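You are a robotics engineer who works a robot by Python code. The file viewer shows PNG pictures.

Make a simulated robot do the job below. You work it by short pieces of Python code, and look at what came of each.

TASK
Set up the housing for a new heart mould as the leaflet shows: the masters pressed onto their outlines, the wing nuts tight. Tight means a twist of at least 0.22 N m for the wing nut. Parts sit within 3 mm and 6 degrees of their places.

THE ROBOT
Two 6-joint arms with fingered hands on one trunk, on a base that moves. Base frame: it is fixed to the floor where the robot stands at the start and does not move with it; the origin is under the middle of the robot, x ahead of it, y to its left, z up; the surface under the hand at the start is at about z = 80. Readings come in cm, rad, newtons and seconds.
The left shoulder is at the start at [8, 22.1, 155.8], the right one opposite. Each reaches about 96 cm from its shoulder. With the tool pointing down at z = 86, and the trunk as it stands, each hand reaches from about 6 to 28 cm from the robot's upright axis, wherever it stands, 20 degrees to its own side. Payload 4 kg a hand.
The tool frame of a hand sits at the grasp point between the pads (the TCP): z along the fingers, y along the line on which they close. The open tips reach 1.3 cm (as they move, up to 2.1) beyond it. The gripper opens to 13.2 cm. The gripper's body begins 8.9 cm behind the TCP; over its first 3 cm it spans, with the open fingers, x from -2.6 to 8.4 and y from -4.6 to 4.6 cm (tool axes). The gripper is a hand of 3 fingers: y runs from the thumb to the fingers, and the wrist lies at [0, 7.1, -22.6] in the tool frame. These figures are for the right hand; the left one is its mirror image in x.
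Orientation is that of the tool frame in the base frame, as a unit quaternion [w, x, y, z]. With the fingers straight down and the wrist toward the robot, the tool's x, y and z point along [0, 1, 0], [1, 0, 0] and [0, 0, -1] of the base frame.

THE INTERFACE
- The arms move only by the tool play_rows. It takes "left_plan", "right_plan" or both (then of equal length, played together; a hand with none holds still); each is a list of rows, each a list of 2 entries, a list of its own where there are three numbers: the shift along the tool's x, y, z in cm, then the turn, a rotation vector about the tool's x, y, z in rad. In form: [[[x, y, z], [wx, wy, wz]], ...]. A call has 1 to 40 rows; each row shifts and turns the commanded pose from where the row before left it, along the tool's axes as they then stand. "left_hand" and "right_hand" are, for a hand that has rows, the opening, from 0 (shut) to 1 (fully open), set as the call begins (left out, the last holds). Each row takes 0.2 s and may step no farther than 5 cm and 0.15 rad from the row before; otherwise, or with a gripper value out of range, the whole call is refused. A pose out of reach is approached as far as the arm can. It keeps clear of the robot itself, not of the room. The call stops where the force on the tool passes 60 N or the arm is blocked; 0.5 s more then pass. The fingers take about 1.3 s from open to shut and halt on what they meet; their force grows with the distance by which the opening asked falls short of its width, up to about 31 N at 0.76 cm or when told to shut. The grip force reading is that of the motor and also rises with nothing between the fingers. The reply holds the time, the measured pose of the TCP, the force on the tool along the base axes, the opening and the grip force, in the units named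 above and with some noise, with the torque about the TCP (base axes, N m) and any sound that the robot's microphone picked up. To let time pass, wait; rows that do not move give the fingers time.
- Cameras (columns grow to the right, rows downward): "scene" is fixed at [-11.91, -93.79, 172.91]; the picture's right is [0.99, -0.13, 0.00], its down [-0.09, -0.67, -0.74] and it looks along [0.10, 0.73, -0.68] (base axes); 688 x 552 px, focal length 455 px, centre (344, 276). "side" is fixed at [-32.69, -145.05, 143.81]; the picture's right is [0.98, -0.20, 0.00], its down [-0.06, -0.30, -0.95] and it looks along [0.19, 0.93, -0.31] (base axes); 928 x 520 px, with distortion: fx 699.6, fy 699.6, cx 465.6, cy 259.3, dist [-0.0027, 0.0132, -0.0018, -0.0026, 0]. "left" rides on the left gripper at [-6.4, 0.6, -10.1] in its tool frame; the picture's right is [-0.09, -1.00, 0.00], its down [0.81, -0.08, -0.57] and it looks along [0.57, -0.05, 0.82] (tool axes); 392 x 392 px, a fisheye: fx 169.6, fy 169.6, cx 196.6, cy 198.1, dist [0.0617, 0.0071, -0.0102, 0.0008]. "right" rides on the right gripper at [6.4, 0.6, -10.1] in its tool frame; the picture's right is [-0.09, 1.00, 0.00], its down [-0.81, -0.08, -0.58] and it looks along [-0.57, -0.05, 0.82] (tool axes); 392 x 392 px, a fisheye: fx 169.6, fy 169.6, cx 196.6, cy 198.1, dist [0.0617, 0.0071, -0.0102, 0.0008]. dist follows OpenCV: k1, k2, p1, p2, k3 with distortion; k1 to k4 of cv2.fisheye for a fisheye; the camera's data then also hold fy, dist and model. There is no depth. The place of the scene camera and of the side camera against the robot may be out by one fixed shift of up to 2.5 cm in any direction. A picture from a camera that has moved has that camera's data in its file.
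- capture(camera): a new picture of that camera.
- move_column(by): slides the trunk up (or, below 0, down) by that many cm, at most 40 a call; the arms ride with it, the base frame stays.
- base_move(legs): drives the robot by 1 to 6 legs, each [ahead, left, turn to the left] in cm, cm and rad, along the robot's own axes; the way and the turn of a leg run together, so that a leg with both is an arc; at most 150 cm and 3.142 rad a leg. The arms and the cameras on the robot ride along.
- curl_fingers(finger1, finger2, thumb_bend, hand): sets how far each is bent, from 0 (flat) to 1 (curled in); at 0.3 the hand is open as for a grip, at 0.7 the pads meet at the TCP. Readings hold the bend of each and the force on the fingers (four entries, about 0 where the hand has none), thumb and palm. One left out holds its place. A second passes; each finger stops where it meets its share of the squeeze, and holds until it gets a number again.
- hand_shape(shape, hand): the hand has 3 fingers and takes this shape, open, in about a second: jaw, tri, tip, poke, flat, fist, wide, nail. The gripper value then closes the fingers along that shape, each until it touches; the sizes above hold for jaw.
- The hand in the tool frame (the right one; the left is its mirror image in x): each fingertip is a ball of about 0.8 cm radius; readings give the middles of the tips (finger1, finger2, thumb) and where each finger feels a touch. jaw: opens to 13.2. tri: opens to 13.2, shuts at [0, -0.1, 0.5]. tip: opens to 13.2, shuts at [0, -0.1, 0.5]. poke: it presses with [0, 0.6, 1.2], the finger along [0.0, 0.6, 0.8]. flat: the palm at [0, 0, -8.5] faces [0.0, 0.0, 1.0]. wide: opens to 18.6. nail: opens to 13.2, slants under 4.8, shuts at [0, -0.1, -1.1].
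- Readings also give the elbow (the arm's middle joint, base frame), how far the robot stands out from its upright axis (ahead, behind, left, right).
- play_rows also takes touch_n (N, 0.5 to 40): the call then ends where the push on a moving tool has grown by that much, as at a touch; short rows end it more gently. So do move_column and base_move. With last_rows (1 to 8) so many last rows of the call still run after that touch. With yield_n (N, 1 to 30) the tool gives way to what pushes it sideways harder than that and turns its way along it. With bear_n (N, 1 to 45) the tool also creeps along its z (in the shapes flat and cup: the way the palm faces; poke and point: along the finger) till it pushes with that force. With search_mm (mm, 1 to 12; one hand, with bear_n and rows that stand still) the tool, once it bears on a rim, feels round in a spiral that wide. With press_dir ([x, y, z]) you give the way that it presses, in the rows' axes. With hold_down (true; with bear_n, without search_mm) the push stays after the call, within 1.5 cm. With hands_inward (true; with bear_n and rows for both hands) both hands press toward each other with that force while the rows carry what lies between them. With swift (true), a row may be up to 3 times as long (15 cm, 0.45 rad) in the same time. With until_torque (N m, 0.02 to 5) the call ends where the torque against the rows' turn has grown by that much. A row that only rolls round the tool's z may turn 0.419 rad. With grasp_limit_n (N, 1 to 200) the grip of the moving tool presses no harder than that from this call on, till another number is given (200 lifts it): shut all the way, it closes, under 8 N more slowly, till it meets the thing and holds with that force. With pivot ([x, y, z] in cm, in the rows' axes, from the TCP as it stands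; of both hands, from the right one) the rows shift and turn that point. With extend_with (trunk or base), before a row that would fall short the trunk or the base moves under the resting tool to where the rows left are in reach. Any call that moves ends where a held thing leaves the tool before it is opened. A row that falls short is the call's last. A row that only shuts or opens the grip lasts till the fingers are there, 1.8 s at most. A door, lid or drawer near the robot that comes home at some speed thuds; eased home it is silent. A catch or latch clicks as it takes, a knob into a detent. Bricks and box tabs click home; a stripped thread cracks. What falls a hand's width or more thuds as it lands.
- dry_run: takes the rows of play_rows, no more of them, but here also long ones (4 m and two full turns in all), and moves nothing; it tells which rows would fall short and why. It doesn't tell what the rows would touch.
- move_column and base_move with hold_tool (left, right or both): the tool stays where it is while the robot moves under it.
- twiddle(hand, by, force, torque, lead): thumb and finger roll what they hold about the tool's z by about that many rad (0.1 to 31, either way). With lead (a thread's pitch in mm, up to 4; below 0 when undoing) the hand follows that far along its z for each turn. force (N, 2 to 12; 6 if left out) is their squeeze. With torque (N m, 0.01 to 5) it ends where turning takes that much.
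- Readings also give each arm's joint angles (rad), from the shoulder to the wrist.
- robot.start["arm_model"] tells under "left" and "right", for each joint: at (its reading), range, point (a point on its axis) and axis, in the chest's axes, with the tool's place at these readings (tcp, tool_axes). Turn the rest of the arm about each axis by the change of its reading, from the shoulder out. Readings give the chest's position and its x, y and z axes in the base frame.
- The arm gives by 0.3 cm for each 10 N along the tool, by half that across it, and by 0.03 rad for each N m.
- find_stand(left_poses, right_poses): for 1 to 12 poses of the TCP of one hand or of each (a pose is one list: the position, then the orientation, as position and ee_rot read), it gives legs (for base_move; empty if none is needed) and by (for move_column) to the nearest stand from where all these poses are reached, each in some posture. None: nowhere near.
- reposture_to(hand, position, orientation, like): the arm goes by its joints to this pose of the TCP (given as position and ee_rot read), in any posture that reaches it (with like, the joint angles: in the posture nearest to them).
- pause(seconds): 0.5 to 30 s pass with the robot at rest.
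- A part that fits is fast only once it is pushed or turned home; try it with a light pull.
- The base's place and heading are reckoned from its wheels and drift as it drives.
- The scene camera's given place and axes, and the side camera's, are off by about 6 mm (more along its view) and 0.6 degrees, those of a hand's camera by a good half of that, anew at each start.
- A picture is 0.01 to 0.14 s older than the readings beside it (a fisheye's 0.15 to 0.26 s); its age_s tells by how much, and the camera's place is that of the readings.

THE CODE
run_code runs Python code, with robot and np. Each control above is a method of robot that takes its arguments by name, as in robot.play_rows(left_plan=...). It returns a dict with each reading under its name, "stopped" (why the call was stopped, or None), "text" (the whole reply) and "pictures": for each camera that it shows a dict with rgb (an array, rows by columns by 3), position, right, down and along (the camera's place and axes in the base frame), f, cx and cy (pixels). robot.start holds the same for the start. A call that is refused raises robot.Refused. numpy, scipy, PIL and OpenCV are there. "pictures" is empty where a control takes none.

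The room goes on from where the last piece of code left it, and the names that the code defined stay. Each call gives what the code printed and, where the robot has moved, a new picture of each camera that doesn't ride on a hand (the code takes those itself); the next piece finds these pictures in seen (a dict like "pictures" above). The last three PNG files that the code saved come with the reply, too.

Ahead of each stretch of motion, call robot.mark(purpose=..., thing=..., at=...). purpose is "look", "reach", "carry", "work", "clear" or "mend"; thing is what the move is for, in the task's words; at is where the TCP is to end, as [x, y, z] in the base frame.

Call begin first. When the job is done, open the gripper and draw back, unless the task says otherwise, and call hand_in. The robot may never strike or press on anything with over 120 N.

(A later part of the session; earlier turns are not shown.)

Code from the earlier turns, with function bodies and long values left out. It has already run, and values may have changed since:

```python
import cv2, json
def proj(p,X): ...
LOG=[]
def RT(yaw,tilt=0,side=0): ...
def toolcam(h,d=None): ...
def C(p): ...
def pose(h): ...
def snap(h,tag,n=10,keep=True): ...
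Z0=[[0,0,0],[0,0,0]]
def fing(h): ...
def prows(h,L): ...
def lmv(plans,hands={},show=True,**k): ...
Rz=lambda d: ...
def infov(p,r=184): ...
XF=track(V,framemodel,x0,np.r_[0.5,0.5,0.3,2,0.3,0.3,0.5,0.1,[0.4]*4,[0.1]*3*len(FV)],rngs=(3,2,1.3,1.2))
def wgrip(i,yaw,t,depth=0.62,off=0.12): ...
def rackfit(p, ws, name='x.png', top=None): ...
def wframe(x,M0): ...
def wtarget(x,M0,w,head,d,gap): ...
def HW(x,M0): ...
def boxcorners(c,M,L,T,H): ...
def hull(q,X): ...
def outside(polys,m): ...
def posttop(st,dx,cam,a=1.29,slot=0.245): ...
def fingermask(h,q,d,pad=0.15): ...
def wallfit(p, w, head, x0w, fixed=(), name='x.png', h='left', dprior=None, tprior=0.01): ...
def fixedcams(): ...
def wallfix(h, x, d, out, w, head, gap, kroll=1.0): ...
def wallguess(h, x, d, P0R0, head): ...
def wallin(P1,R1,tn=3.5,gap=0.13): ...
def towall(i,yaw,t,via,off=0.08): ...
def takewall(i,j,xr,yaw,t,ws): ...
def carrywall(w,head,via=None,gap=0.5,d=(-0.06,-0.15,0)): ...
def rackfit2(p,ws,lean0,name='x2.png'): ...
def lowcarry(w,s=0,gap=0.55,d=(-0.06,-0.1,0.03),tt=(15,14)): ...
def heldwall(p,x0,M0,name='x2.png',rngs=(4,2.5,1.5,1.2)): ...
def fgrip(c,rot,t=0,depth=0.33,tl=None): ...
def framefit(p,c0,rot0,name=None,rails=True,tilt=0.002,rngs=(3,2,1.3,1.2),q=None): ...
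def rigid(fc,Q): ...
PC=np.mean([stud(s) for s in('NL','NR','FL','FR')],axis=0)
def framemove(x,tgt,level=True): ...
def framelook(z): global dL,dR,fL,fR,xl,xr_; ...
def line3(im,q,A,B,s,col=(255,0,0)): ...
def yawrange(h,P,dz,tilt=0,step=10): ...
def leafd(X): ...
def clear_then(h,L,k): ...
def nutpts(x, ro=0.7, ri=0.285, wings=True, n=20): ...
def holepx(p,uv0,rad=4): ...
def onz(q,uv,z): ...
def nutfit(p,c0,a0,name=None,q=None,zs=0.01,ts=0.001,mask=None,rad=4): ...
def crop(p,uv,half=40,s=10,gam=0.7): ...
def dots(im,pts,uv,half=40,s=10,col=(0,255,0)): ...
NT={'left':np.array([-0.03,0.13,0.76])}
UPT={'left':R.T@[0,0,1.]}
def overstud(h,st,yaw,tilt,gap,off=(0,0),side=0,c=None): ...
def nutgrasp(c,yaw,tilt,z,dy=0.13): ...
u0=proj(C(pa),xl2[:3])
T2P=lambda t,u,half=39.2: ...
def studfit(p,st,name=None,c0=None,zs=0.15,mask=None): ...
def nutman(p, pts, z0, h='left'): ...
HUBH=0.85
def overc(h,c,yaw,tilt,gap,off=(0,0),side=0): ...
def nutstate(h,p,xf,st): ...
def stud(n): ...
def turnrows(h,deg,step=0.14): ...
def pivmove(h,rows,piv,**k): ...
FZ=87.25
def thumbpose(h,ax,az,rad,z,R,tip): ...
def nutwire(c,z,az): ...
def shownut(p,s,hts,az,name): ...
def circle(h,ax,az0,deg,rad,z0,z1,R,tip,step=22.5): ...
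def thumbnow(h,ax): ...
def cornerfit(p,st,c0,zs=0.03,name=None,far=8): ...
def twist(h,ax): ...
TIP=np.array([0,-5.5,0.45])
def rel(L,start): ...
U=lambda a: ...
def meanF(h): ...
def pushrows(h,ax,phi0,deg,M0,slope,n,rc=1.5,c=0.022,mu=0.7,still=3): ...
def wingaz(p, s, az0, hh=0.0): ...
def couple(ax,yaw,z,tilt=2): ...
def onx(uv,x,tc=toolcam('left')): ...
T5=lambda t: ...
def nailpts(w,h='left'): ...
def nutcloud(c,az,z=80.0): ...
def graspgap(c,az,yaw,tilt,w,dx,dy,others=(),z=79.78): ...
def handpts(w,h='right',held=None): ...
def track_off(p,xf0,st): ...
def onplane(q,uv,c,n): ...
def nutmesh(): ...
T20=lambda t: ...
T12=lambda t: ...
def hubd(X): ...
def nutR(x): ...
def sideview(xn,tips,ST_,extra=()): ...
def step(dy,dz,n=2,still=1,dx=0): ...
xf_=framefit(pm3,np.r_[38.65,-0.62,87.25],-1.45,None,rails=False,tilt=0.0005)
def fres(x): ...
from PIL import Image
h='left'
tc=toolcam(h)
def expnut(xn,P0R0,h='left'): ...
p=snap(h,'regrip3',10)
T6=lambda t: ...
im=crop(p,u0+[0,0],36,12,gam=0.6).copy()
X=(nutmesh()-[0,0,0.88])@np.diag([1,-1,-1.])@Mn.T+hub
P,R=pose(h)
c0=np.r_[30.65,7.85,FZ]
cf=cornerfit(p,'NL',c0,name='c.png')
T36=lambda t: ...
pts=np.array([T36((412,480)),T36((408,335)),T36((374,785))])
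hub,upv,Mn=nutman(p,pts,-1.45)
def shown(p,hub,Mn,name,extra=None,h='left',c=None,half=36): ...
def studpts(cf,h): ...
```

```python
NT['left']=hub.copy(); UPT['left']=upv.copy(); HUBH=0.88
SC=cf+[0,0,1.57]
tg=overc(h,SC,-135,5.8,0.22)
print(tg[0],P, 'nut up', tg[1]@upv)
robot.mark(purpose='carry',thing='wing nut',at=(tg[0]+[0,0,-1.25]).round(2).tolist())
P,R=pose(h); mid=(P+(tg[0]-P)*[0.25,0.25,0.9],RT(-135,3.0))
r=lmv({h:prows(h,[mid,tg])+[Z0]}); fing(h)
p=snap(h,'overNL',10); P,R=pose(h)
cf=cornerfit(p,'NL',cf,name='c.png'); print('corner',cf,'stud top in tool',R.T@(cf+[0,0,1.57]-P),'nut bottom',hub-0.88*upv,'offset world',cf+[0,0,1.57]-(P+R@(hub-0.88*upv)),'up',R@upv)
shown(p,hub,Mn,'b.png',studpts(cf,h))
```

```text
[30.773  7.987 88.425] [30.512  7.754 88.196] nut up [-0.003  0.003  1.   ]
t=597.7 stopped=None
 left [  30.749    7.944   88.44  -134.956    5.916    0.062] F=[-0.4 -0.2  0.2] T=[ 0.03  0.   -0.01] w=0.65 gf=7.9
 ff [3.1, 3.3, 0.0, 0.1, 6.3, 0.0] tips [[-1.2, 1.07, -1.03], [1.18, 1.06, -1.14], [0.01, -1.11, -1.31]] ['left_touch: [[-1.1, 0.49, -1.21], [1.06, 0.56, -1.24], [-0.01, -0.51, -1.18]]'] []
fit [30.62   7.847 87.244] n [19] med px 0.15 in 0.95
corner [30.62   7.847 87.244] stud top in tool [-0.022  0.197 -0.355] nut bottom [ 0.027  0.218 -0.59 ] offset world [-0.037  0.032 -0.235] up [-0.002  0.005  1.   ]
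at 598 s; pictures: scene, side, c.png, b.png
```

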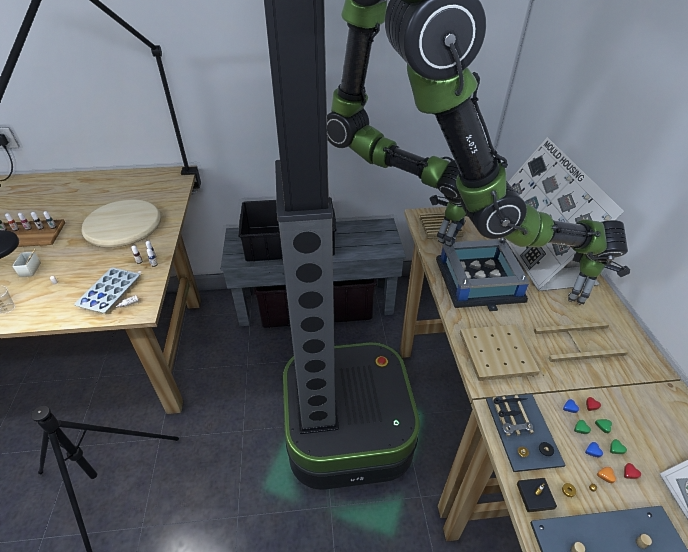

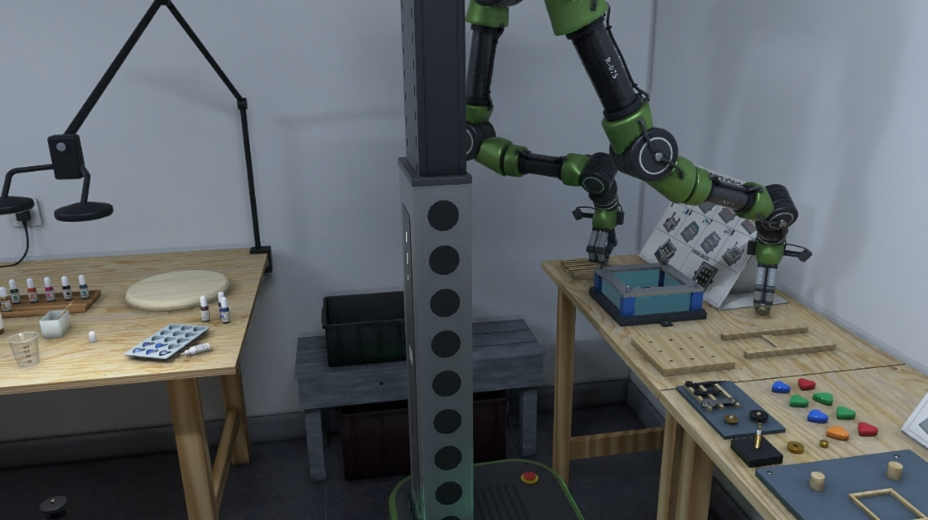

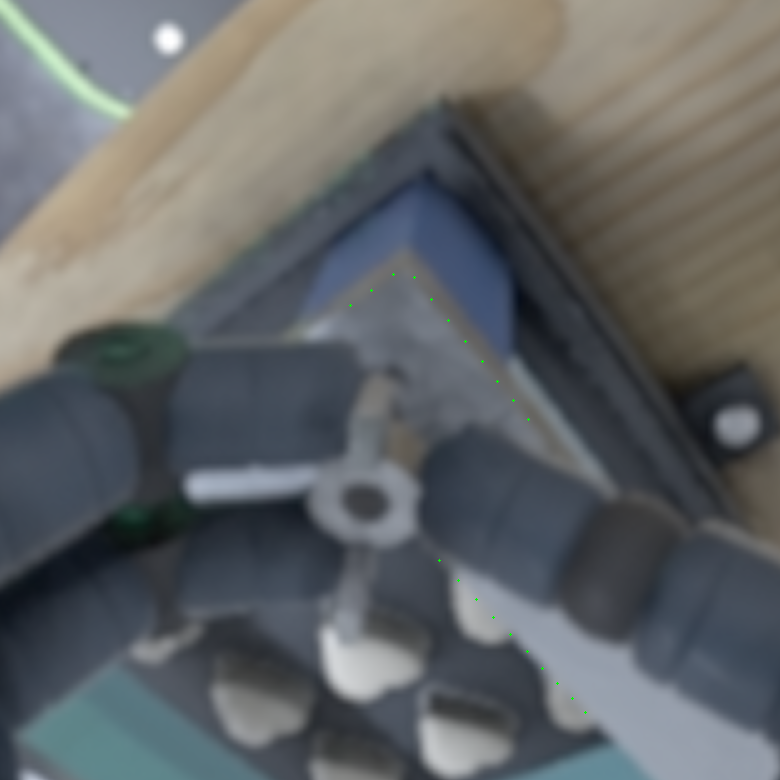

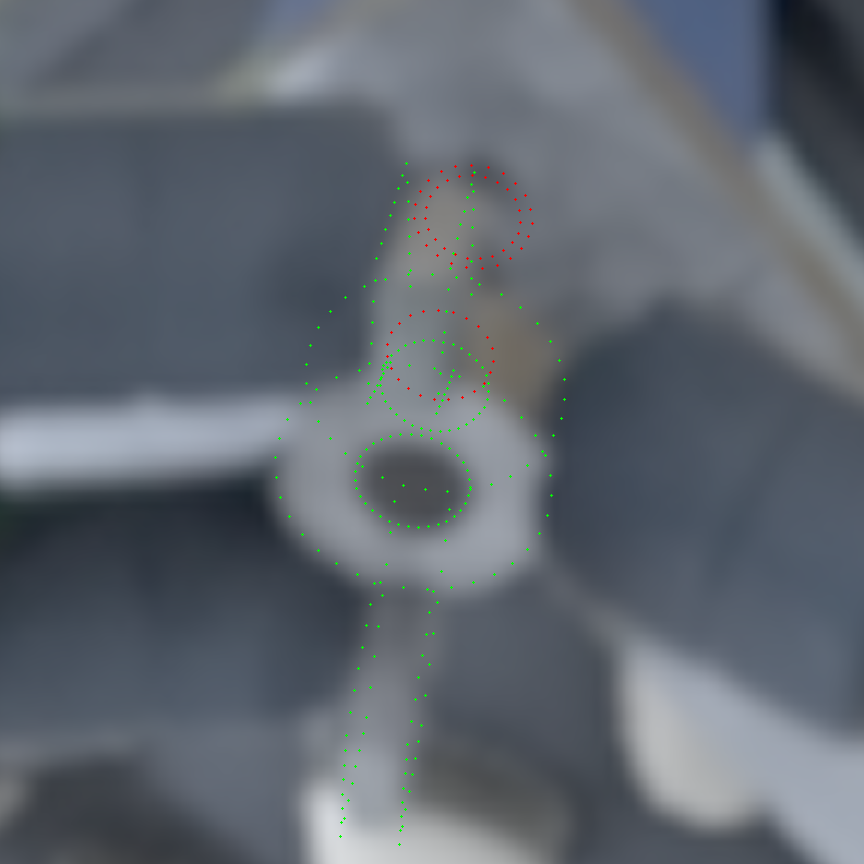

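```python
P,R=pose(h); ax=(R.T@[0,0,-1.]).tolist(); d=R.T@np.array([-0.03,0.025,0])
rows=[[d.tolist(),[0,0,0]]]+[Z0]*5
r=lmv({h:rows},bear_n=2.5,press_dir=ax); fing(h); print(meanF(h))
p=snap(h,'onNL',10); P,R=pose(h)
cf=cornerfit(p,'NL',cf,name='c.png'); print('corner',cf,'nut bottom above frame',(P+R@(hub-0.88*upv))-cf)
shown(p,hub,Mn,'b.png',studpts(cf,h))
```

```text
t=599.5 stopped=None
 left [  30.71     8.002   88.034 -134.885    6.015    0.081] F=[-0.3  0.2 -0.4] T=[-0.01 -0.03  0.  ] w=0.65 gf=7.6
 ff [3.1, 3.4, 0.0, 0.0, 6.3, 0.0] tips [[-1.2, 1.07, -1.03], [1.18, 1.06, -1.14], [0.01, -1.11, -1.31]] ['left_touch: [[-1.04, 0.54, -1.21], [1.06, 0.44, -1.2], [-0.06, -0.36, -1.17]]'] []
[-0.08  0.09 -0.12]
fit [30.615  7.806 87.244] n [18] med px 0.27 in 0.94
corner [30.615  7.806 87.244] nut bottom above frame [0.004 0.068 1.399]
at 599 s; pictures: scene, side, c.png, b.png
```

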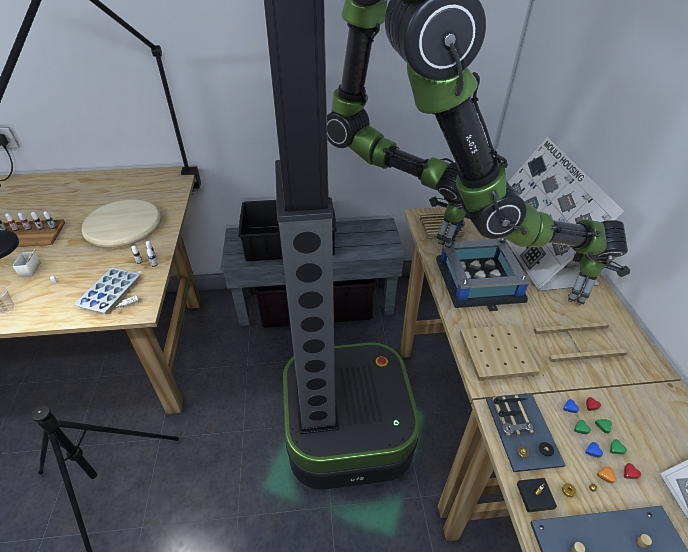

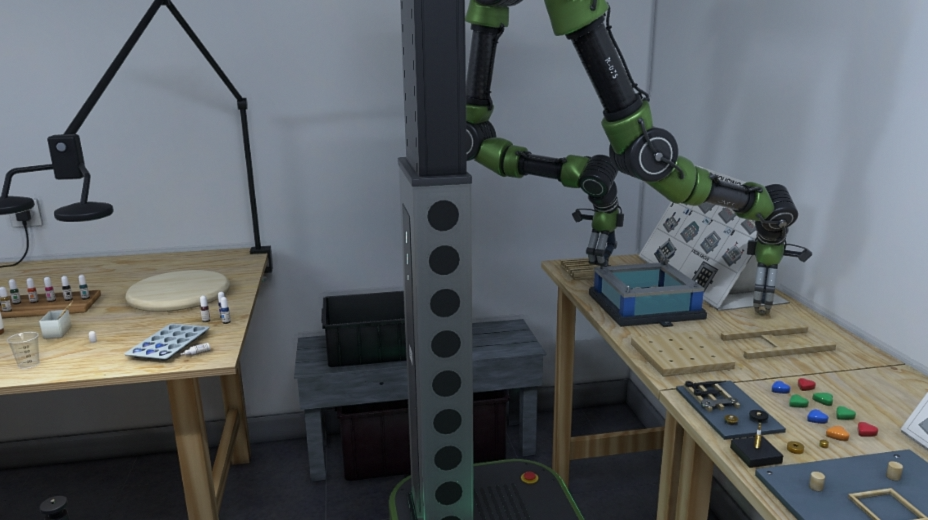

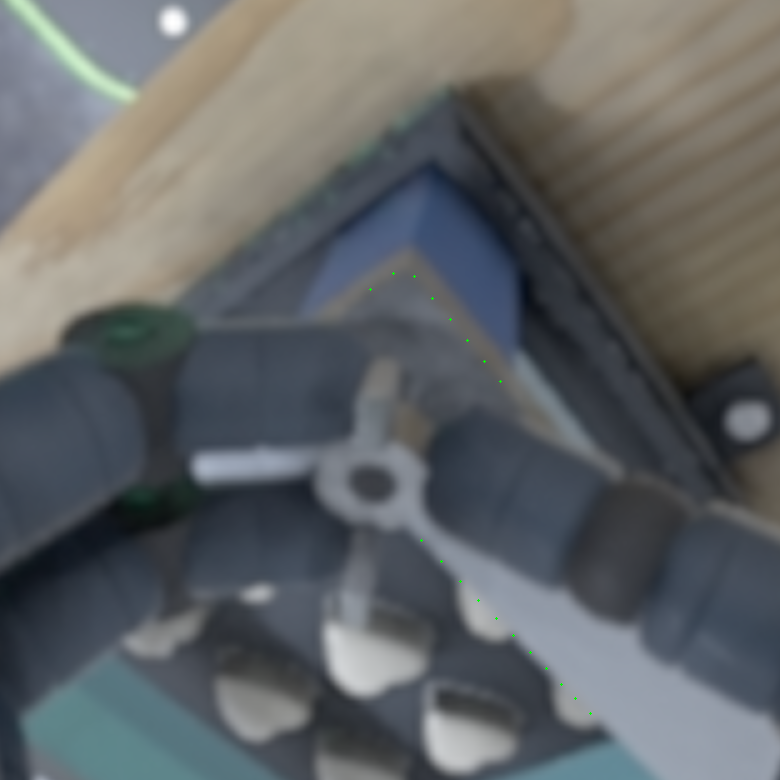

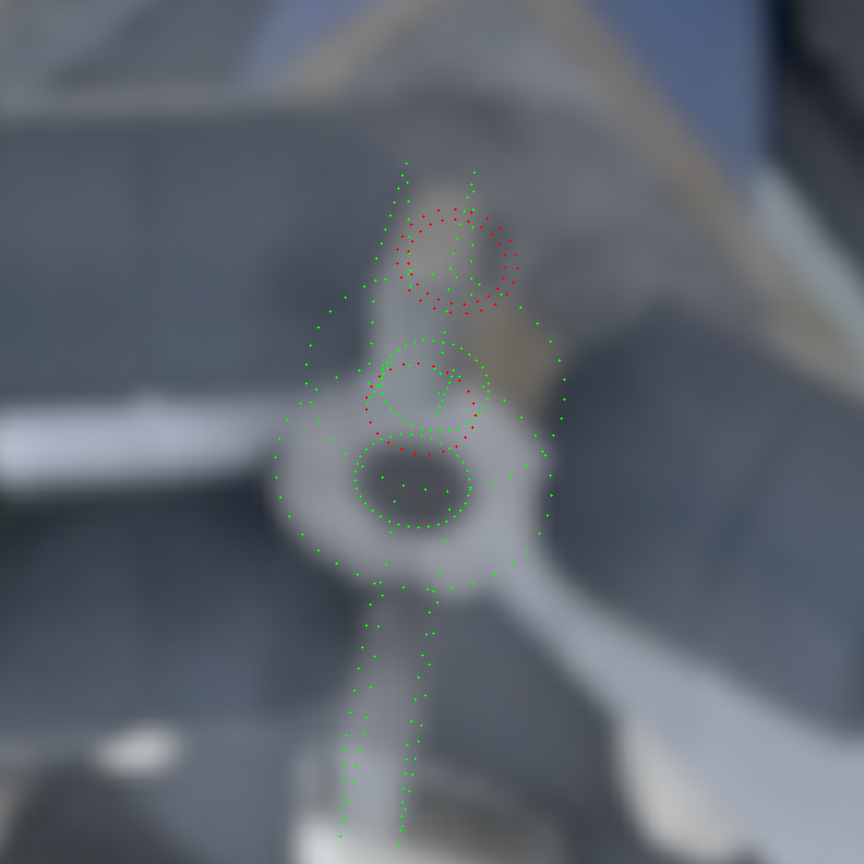

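```python
P,R=pose(h); ax=(R.T@[0,0,-1.]).tolist(); d=R.T@np.array([0,-0.015,-0.25])
rows=[[d.tolist(),[0,0,0]]]*2+[Z0]*5
r=lmv({h:rows},bear_n=2.5,press_dir=ax); fing(h); print(meanF(h))
p=snap(h,'onNL',10); P,R=pose(h)
cf=cornerfit(p,'NL',cf,name='c.png'); print('corner',cf,'nut bottom above frame',(P+R@(hub-0.88*upv))-cf)
shown(p,hub,Mn,'b.png',studpts(cf,h))
```

```text
t=601.5 stopped=None
 left [  30.818    7.966   87.012 -134.908    5.975    0.117] F=[-1.   0.6  1.2] T=[-0.02 -0.03 -0.02] w=0.23 gf=5.8
 ff [0.8, 1.9, 0.0, 0.0, 3.0, 0.0] tips [[-1.16, 0.77, -1.18], [1.21, 0.95, -1.15], [-0.04, -0.9, -1.38]] ['left_touch: [[-1.08, 0.4, -1.18], [1.28, 0.55, -1.05], [-0.09, -0.38, -1.02]]'] []
[-0.49  0.17  1.31]
fit [30.708  7.827 87.231] n [14] med px 0.2 in 0.86
corner [30.708  7.827 87.231] nut bottom above frame [0.018 0.011 0.39 ]
at 601 s; pictures: scene, side, c.png, b.png
```

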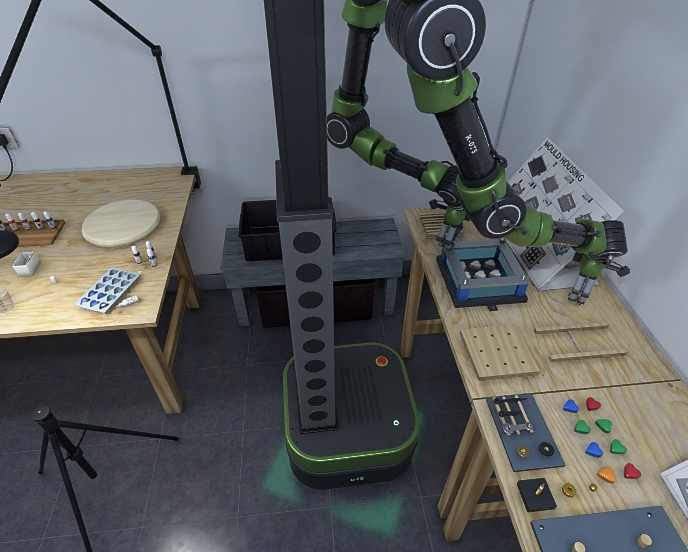

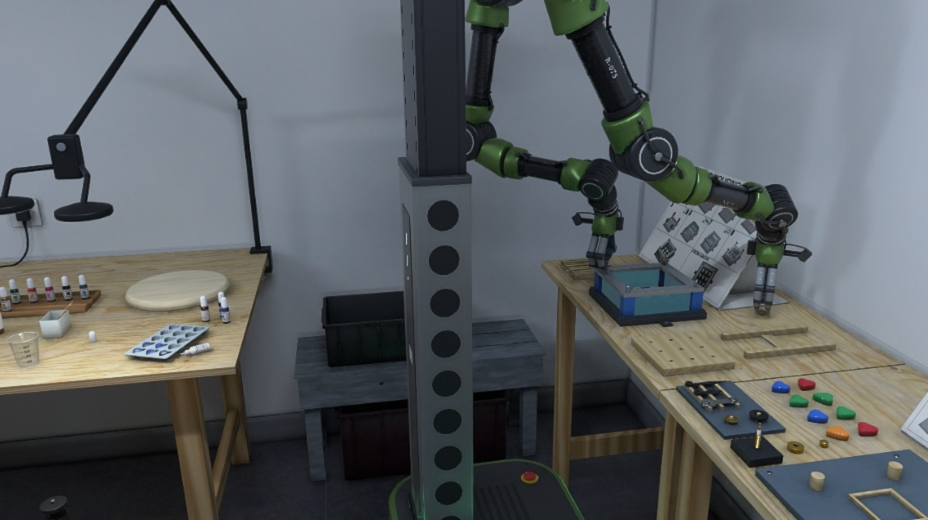

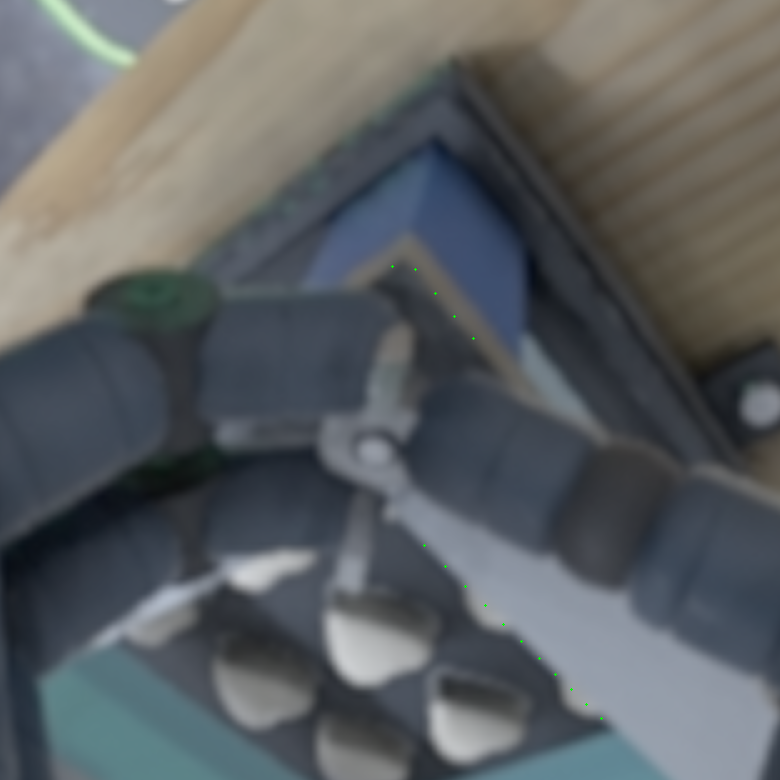

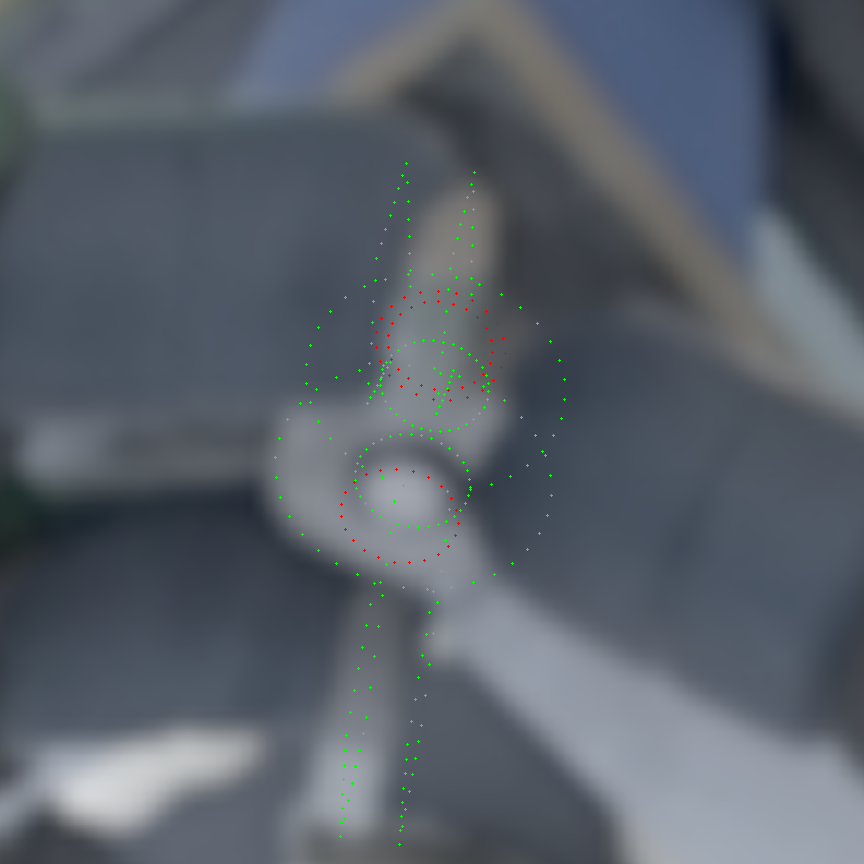

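```python
r=robot.capture(camera='left'); print(r['text'][:900])
for l in LOG[-80:]:
    if l.get('left_shape')=='nail' and 520<l['t']<575: print(round(l['t'],1),l['left_position'],l['left_width'],l['left_finger_force'],l['left_finger forces'],l['left_fingertips'],l['left_contact_force'])
```

```text
taken
521.2 [47.33, 7.4, 87.66] 0.45 7.2 [3.5, 3.5, 0.0, 0.0, 5.5, 0.1] [[-1.23, 1.08, -1.12], [1.25, 1.1, -1.13], [0.03, -1.09, -1.4]] [-1.2, 1.5, 2.5]
524.7 [46.82, 7.18, 87.73] 0.36 5.1 [3.8, 2.6, 0.0, 0.0, 5.0, 0.1] [[-1.23, 1.08, -1.12], [1.18, 0.88, -1.11], [-0.01, -1.05, -1.21]] [-0.6, 3.0, 1.5]
526.6 [47.6, 11.15, 89.11] 8.86 0.1 [0.0, 0.0, 0.0, 0.1, 0.0, 0.1] [[-1.21, 5.22, 0.46], [1.24, 5.32, 0.52], [-0.04, -5.4, 0.36]] [-0.9, -0.5, 0.2]
528.7 [48.47, 13.76, 88.92] 8.87 0.1 [0.1, 0.0, 0.1, 0.0, 0.1, 0.0] [[-1.21, 5.22, 0.46], [1.24, 5.32, 0.52], [0.06, -5.12, 0.52]] [0.1, -0.3, -0.5]
533.4 [47.22, 11.51, 88.92] 9.08 0.0 [0.1, 0.0, 0.0, 0.0, 1.4, 0.1] [[-1.21, 5.22, 0.46], [1.24, 5.32, 0.52], [0.04, -5.41, 0.37]] [0.9, -1.8, 0.4]
543.6 [47.5, 11.55, 88.84] 9.0 0.0 [0.1, 0.1, 0.1, 0.1, 2.1, 0.0] [[-1.21, 5.22, 0.46], [1.24, 5.32, 0.52], [0.04, -5.41, 0.37]] [0.1, -1.6, -0.1]
549.1 [48.45, 10.78, 88.95] 9.28 0.0 [0.0, 0.0, 0.0, 0.0, 0.0, 0.0] [[-1.21, 5.22, 0.46], [1.24, 5.32, 0.52], [0.01, -5.55, 0.5]] [0.7, 0.3, 1.0]
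551.1 [48.23, 11.21, 88.81] 9.11 0.0 [0.0, 0.0, 0.0, 0.1, 7.6, 0.1] [[-1.21, 5.22, 0.46], [1.24, 5.32, 0.52], [-0.08, -5.51, 0.37]] [4.1, -7.6, 0.4]
553.7 [47.79, 12.0, 88.67] 8.98 0.0 [0.1, 0.0, 0.0, 0.0, 11.3, 0.1] [[-1.21, 5.22, 0.46], [1.24, 5.32, 0.52], [-0.08, -5.51, 0.37]] [3.6, -11.6, -0.2]
556.5 [48.27, 14.43, 88.62] 8.91 0.1 [0.1, 0.0, 0.0, 0.0, 2.2, 0.1] [[-1.21, 5.22, 0.46], [1.24, 5.32, 0.52], [0.0, -5.46, 0.4]] [0.5, 2.9, 0.2]
559.9 [47.13, 7.89, 89.44] 1.79 0.2 [0.0, 0.0, 0.0, 0.1, 0.0, 0.1] [[-1.2, 1.79, -0.9], [1.25, 1.86, -0.99], [0.04, -1.84, -1.2]] [-0.3, 0.1, -0.2]
561.4 [47.45, 7.93, 88.55] 1.54 0.1 [0.0, 1.9, 0.0, 0.0, 0.5, 0.0] [[-1.14, 1.54, -1.08], [1.2, 1.6, -1.08], [-0.05, -1.55, -1.23]] [-0.5, -1.2, 1.9]
563.2 [47.27, 8.02, 87.42] 1.51 0.0 [0.1, 1.3, 0.0, 0.0, 1.8, 0.0] [[-1.14, 1.54, -1.08], [1.18, 1.54, -1.08], [0.01, -1.71, -1.17]] [-0.9, 0.6, 1.6]
568.0 [47.56, 7.52, 87.34] 1.41 0.0 [0.1, 4.7, 0.0, 0.0, 5.3, 0.0] [[-1.14, 1.54, -1.08], [1.18, 1.54, -1.08], [0.03, -1.57, -1.21]] [0.6, 0.3, 0.8]
569.5 [47.58, 7.49, 87.32] 1.52 0.1 [0.1, 11.5, 0.1, 0.0, 12.1, 0.0] [[-1.14, 1.54, -1.08], [1.18, 1.54, -1.08], [0.03, -1.57, -1.21]] [1.3, 0.3, 0.0]
571.0 [47.26, 7.74, 89.33] 1.53 0.0 [0.0, 0.1, 0.1, 0.0, 0.0, 0.1] [[-1.14, 1.54, -1.08], [1.18, 1.54, -1.08], [0.03, -1.57, -1.21]] [-0.5, -0.1, -0.1]
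at 601 s; pictures: none, as the robot has not moved
```

```python
P,R=pose(h); AXN=cf.copy(); print('axis in tool',R.T@(np.r_[cf[:2],FZ+1.0]-P))
robot.mark(purpose='work',thing='wing nut',at=P.round(2).tolist())
rows,ax=turnrows(h,62)
piv=[0.015,0.265,-1.05]
r=pivmove(h,rows,piv,bear_n=2.5,press_dir=ax,until_torque=0.15)
print([l for l in r['text'].split('\n') if 'allow' in l])
p=snap(h,'startNL',10); P,R=pose(h)
cf=cornerfit(p,'NL',cf,name='c.png'); print('corner',cf,'nut bottom above frame',(P+R@(hub-0.88*upv))-cf)
shown(p,hub,Mn,'b.png',studpts(cf,h))
```

```text
axis in tool [ 0.023  0.304 -1.213]
t=603.7 stopped=None
 left [ 30.772   7.674  87.03  162.974   5.863   0.028] F=[-0.9 -3.3  3.7] T=[ 0.09 -0.03  0.03] w=0.00 gf=7.7
 ff [5.2, 1.5, 0.0, 0.0, 5.9, 0.1] tips [[-1.12, 1.02, -1.03], [1.25, 0.6, -1.24], [0.01, -0.61, -1.44]] ['left_touch: [[-1.15, 0.7, -0.97], [1.09, 0.29, -1.18], [-0.05, -0.27, -1.39]]'] []
["left joints allow a turn about the tool's z of: [0.175, -1.745]"]
fit [30.559  7.684 87.239] n [47] med px 0.11 in 1.0
corner [30.559  7.684 87.239] nut bottom above frame [0.056 0.01  0.401]
at 604 s; pictures: scene, side, c.png, b.png
```

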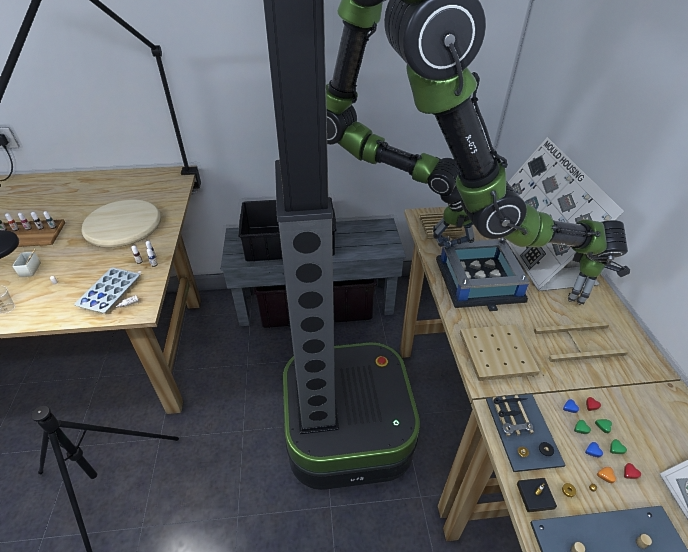

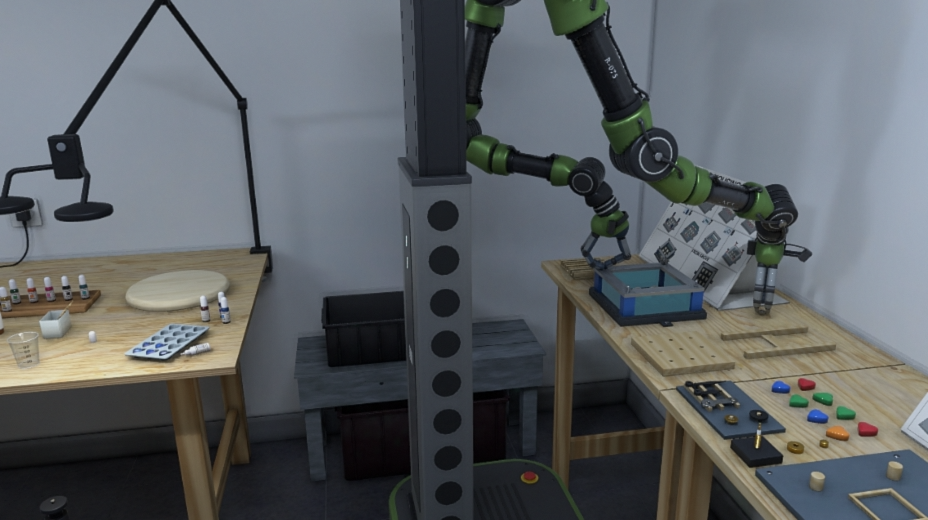

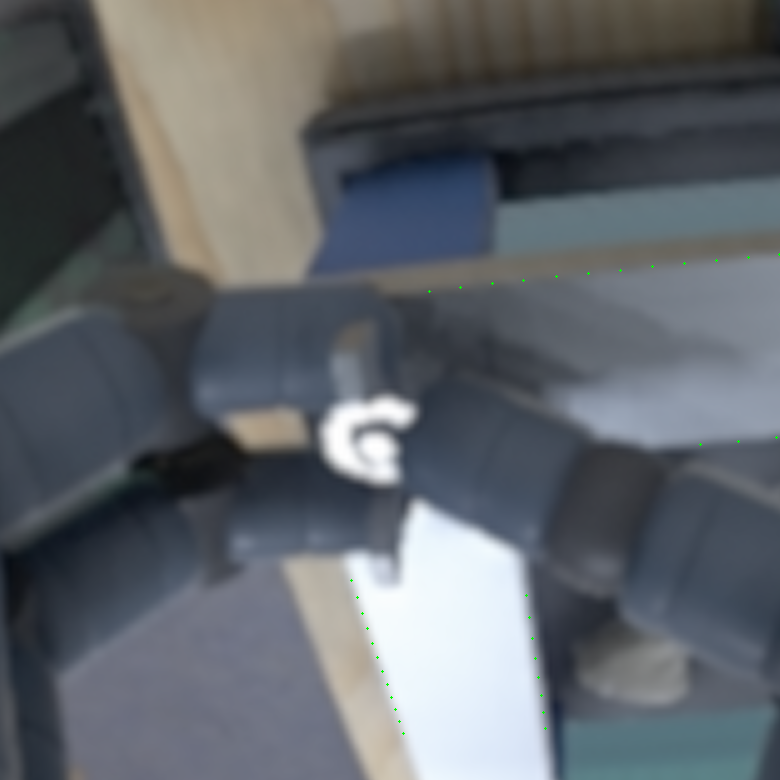

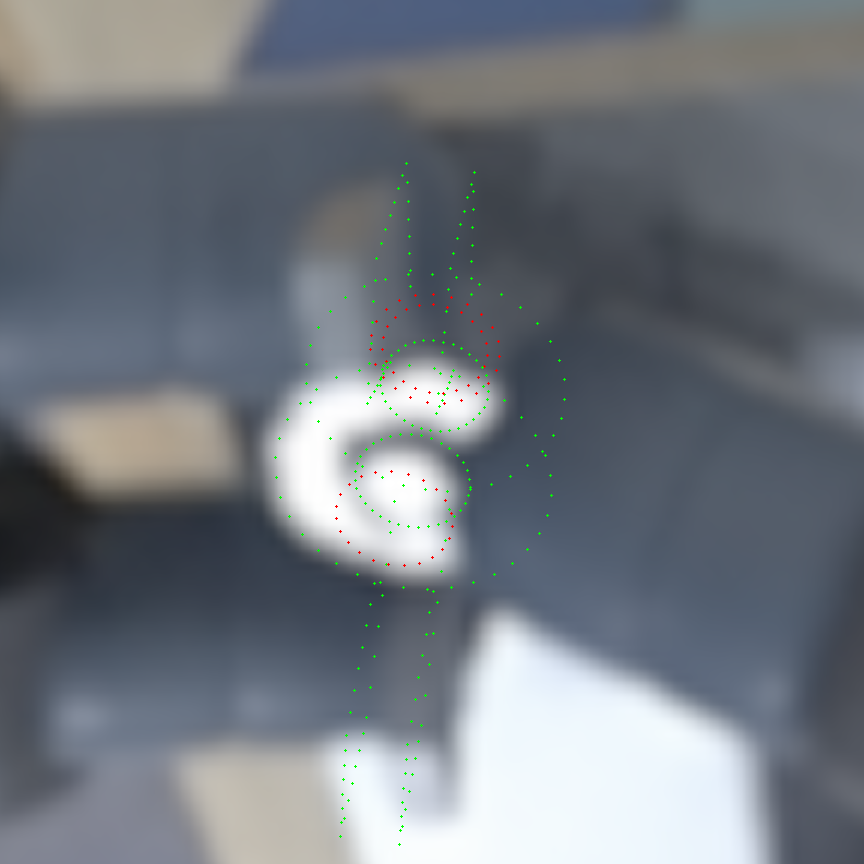

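```python
print(TIP)
P,R=pose(h); AXN=cf.copy()
pv=np.array([0.0,0.265,-1.2]); c_=P+R@pv
L=[(P,R)]+[(c_+[0,0,dz]-RT(163,t)@pv,RT(163,t)) for dz,t in[(0.6,3),(1.3,0)]]
r=lmv({h:[Z0]+prows(h,L[1:])},{h:1.7/13.2}); fing(h)
p=snap(h,'relNL',10); P,R=pose(h)
cf=cornerfit(p,'NL',cf,name='c.png'); print('corner',cf)
Image.fromarray(crop(p,proj(C(p),cf+[0,0,1.2]),36,12,gam=0.6)).save('a.png')
```

```text
[ 0.   -5.5   0.45]
t=605.6 stopped=None
 left [ 30.859   7.699  88.3   162.999   0.219  -0.033] F=[-0.9  0.7  0.2] T=[ 0.01 -0.01  0.  ] w=1.77 gf=0.0
 ff [0.0, 0.1, 0.0, 0.0, 0.0, 0.0] tips [[-1.19, 1.64, -1.11], [1.16, 1.64, -1.11], [-0.03, -1.78, -1.25]] [] []
fit [30.671  7.647 87.579] n [54] med px 0.08 in 0.98
corner [30.671  7.647 87.579]
at 606 s; pictures: scene, side, c.png, a.png
```

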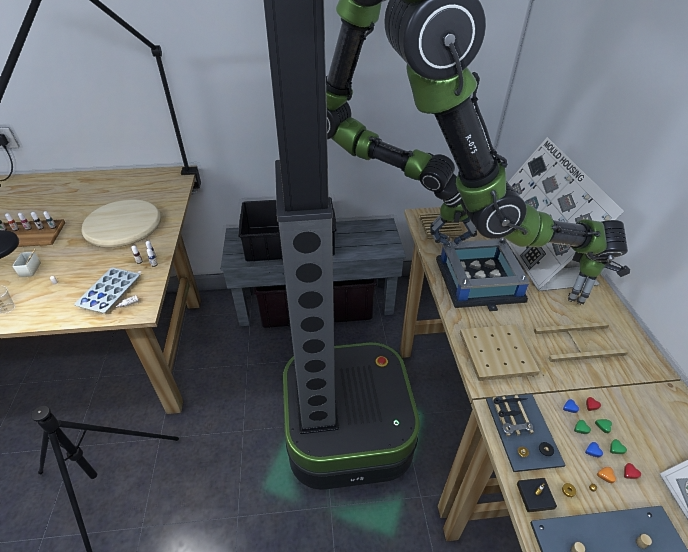

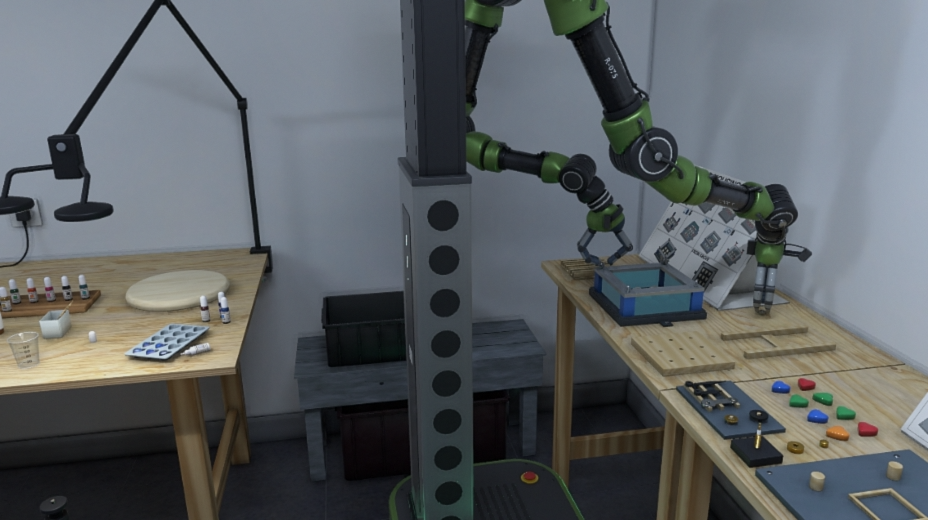

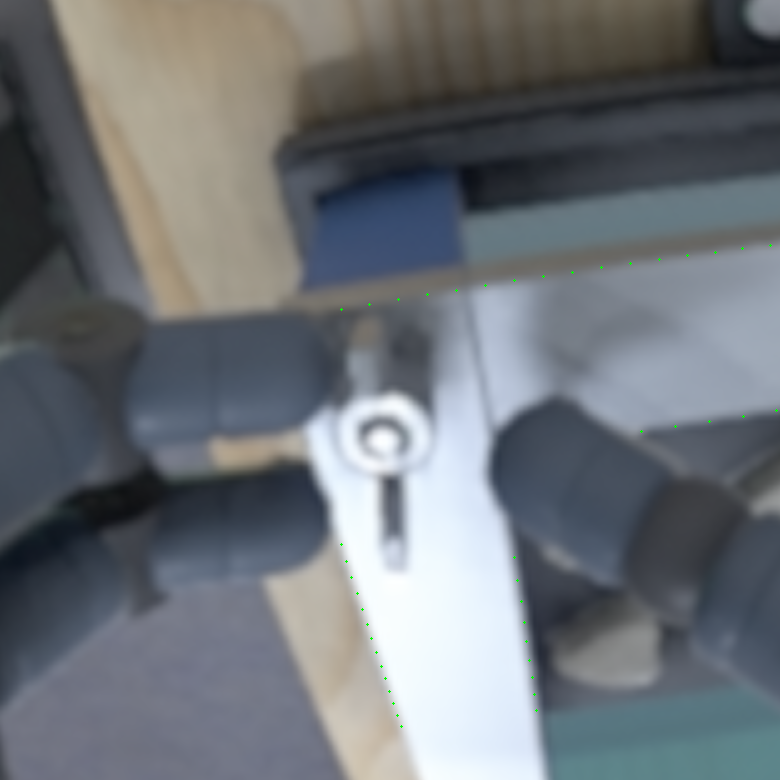

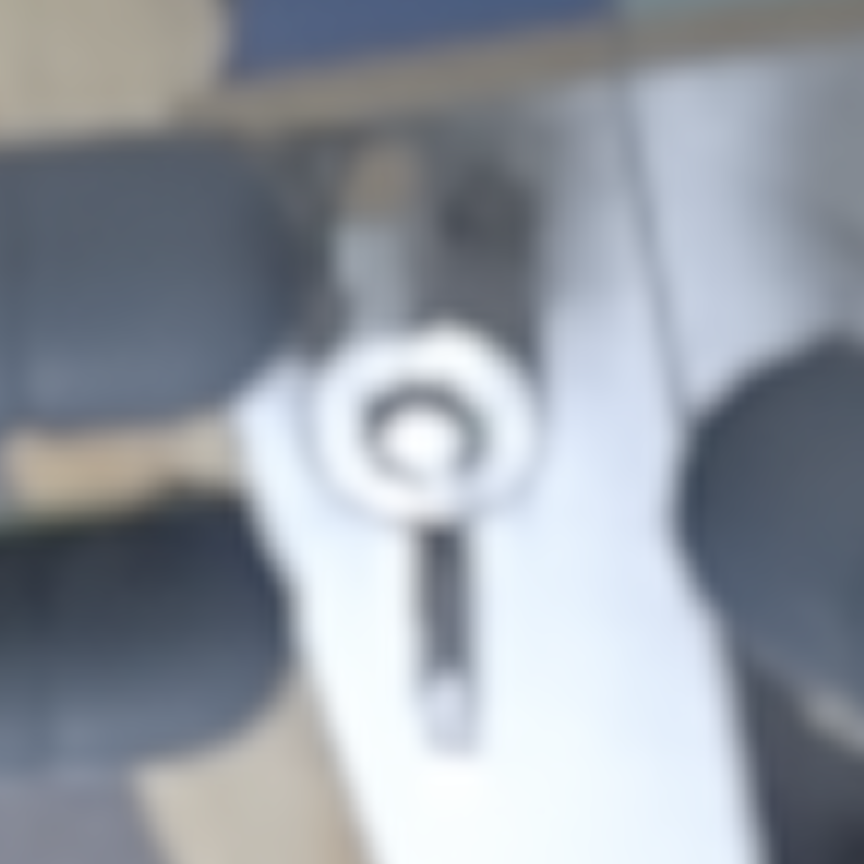

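```python
print(xf_, XF[:6] if 'XF' in globals() else None)
for z0 in (87.24,):
    c=cornerfit(p,'NL',np.r_[30.6,7.68,z0],zs=0.003); print(c)
xf=framefit(p,np.r_[PC[:2],FZ],-1.4,'b.png',rails=False,tilt=0.0005); print(xf)
sx,sy=np.sign(stud('NL')-PC); print(np.r_[xf[:2]+Rz(xf[5])[:2,:2]@[sx*8.2,sy*8.2],xf[2]])
q=C(p); uc=proj(q,cf+[0,0,1.2]); TT=lambda t:uc+np.array(t,float)/12-36
print('stud top on z',onz(q,TT((422,436)),FZ+1.57),'hub top',onz(q,TT((428,425)),FZ+1.4),'wing tops',onz(q,TT((447,712)),FZ+2.24),onz(q,TT((372,270)),FZ+2.24))
```

```text
[38.458 -0.62  87.137 -0.    -0.    -2.093] [ 56.09  -26.685  82.218  -1.136   9.605   6.792]
fit [30.59   7.487 87.24 ] n [53] med px 0.25 in 0.77
[30.59   7.487 87.24 ]
fit [38.662 -0.728 87.617  0.    -0.012 -1.19 ] n [134] med px 0.15 in 0.94
[38.662 -0.728 87.617  0.    -0.012 -1.19 ]
[30.634  7.64  87.617]
stud top on z [30.618  7.66  88.82 ] hub top [30.636  7.612 88.65 ] wing tops [30.446  6.203 89.49 ] [30.732  9.126 89.49 ]
at 606 s; pictures: b.png
```

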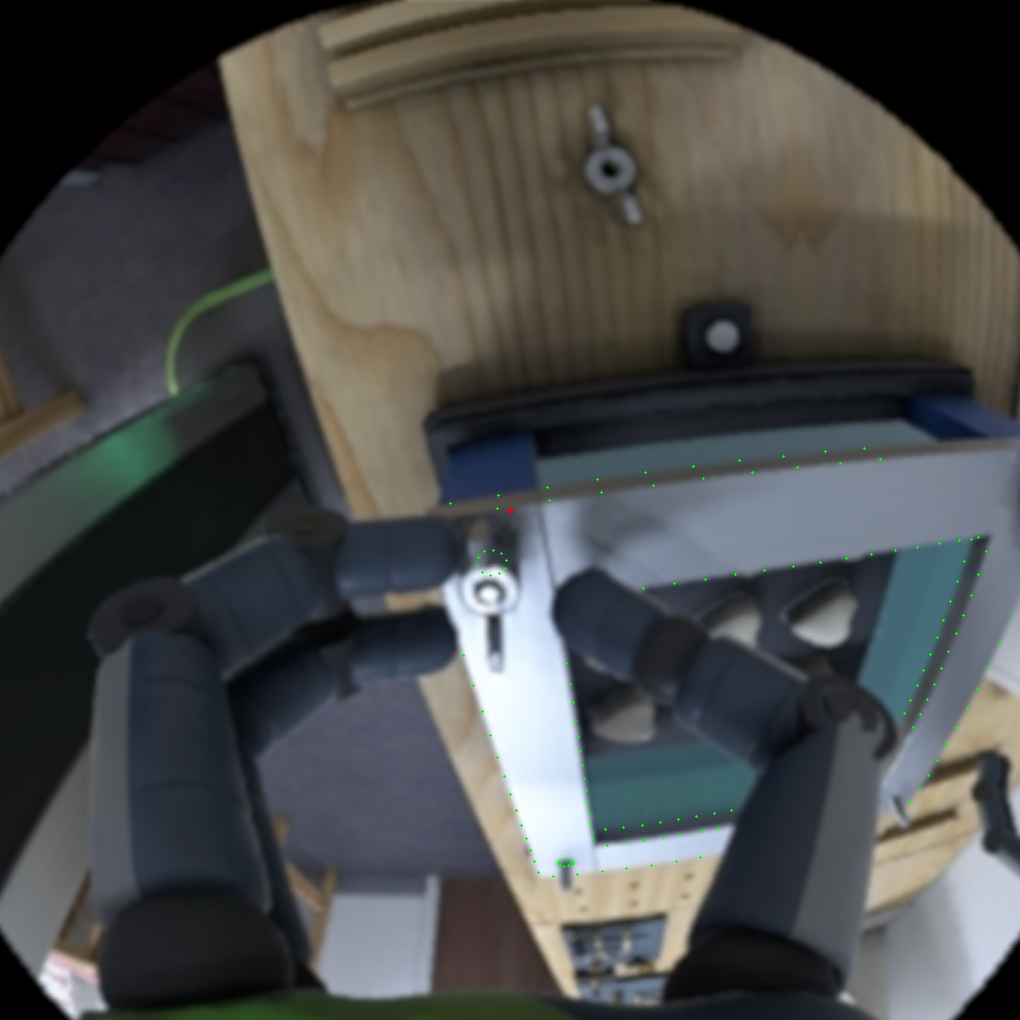

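```python
AXN=np.r_[30.60,7.68,FZ]; TIP=np.array([0,-5.35,0.42]); YS=190; RS=RT(YS,-3); CC=AXN+0.08*np.r_[np.cos(np.radians(YS)),np.sin(np.radians(YS)),0]
P,R=pose(h)
A0=345
E=thumbpose(h,CC,A0,2.1,FZ+1.6,RS,TIP)
L=[(P+[0,0,0.75]+(E[0]-P)*[0.1,0.1,0],RT(168,-2))]
for k,y in zip([0.35,0.6,0.82,1],[175,181,186,190]):
    Rk=RT(y,-3); T0=P+R@[0,-5.35,0]; Te=E[0]+E[1]@TIP; Tk=T0+(Te-T0)*k; Tk[2]=FZ+1.75-0.15*k; L.append((Tk-Rk@TIP,Rk))
L+=circle(h,CC,A0,765,1.9,FZ+1.55,FZ+1.44,RS,TIP)
print(len(L)); 
for l in L[:8]: print(l[0],l[0]+l[1]@TIP)
rows=prows(h,L); print(np.abs(np.array(rows)).max(0))
print(robot.dry_run(left_plan=rows)['text'][:600])
```

```text
39
[30.5    7.548 89.05 ] [35.744  6.434 88.817]
[29.432  6.948 89.087] [34.776  6.481 88.948]
[28.556  6.634 89.049] [33.92   6.728 88.91 ]
[27.831  6.384 89.016] [33.166  6.945 88.877]
[27.267  6.191 88.989] [32.55   7.123 88.85 ]
[26.765  5.563 88.936] [32.048  6.494 88.797]
[26.2    5.068 88.933] [31.484  5.999 88.794]
[25.489  4.826 88.93 ] [30.772  5.758 88.79 ]
[[0.809 0.918 0.749]
 [0.039 0.005 0.122]]
every row is in reach
left fingertips at the last pose, as now bent (base frame): [[24.3, 6.0, 89.9], [24.9, 3.6, 89.9], [28.0, 5.4, 90.2]]
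at 606 s; pictures: scene, side
```

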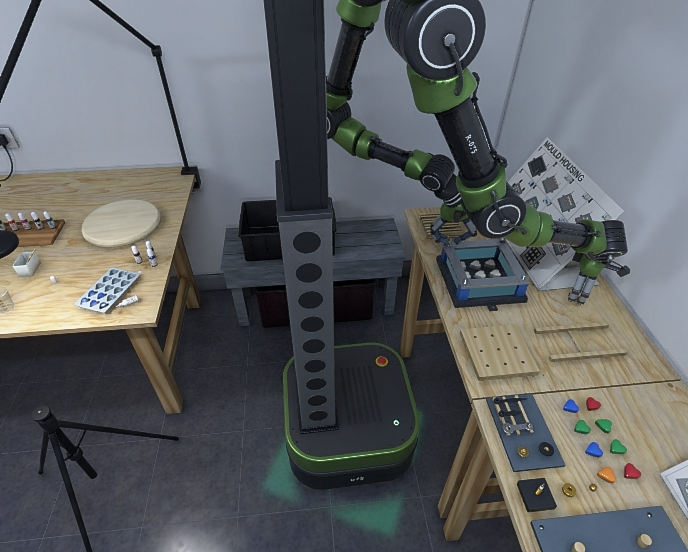

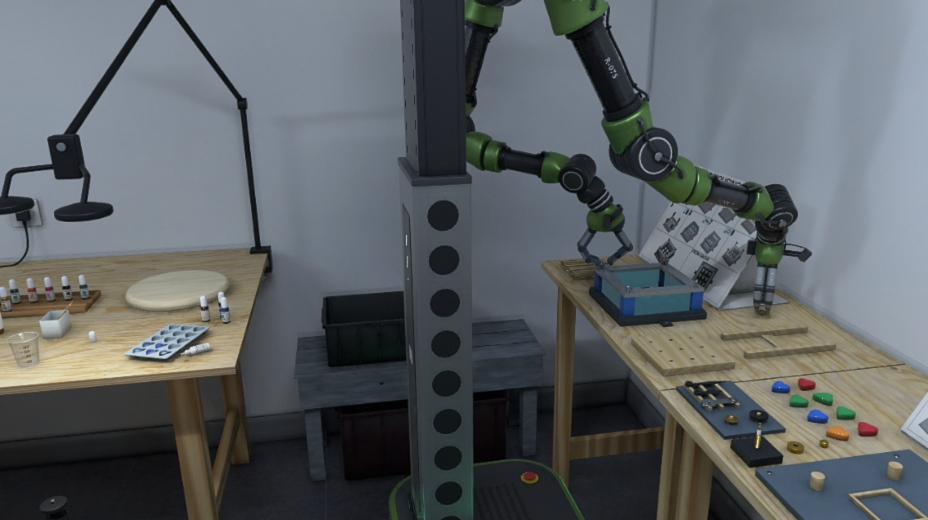

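```python
robot.mark(purpose='work',thing='wing nut',at=L[-1][0].round(2).tolist())
r=lmv({h:rows+[Z0]},{h:9/13.2},touch_n=6); fing(h); print(thumbnow(h,AXN))
p=snap(h,'spinNL1',8); P,R=pose(h)
cf=cornerfit(p,'NL',AXN,name='c.png',zs=0.02); print('corner',cf, thumbnow(h,cf))
az_t=A0-765; print('expected wing az',(az_t-30)%360)
shownut(p,cf,[0.45,0.25,0.1],(az_t-30)%360,'a.png')
```

```text
t=618.2 stopped=None
 left [  26.263    5.076   88.847 -169.955   -2.955    0.04 ] F=[ 2.8  0.7 -0.4] T=[-0.03 -0.02  0.03] w=8.84 gf=0.0
 ff [0.0, 0.0, 0.0, 0.1, 2.0, 0.0] tips [[-1.16, 5.26, 0.54], [1.2, 5.29, 0.47], [0.0, -5.49, 0.44]] ['left_touch: [-, -, [-0.21, -4.75, 0.24]]'] []
(np.float64(-56.599443855082406), np.float64(1.9687967217779914), np.float64(88.69013081769701))
fit [30.462  7.91  87.538] n [65] med px 0.19 in 0.92
corner [30.462  7.91  87.538] (np.float64(-56.900191873528975), np.float64(2.237154309545057), np.float64(88.69013081769701))
expected wing az 270
at 618 s; pictures: scene, side, c.png, a.png
```

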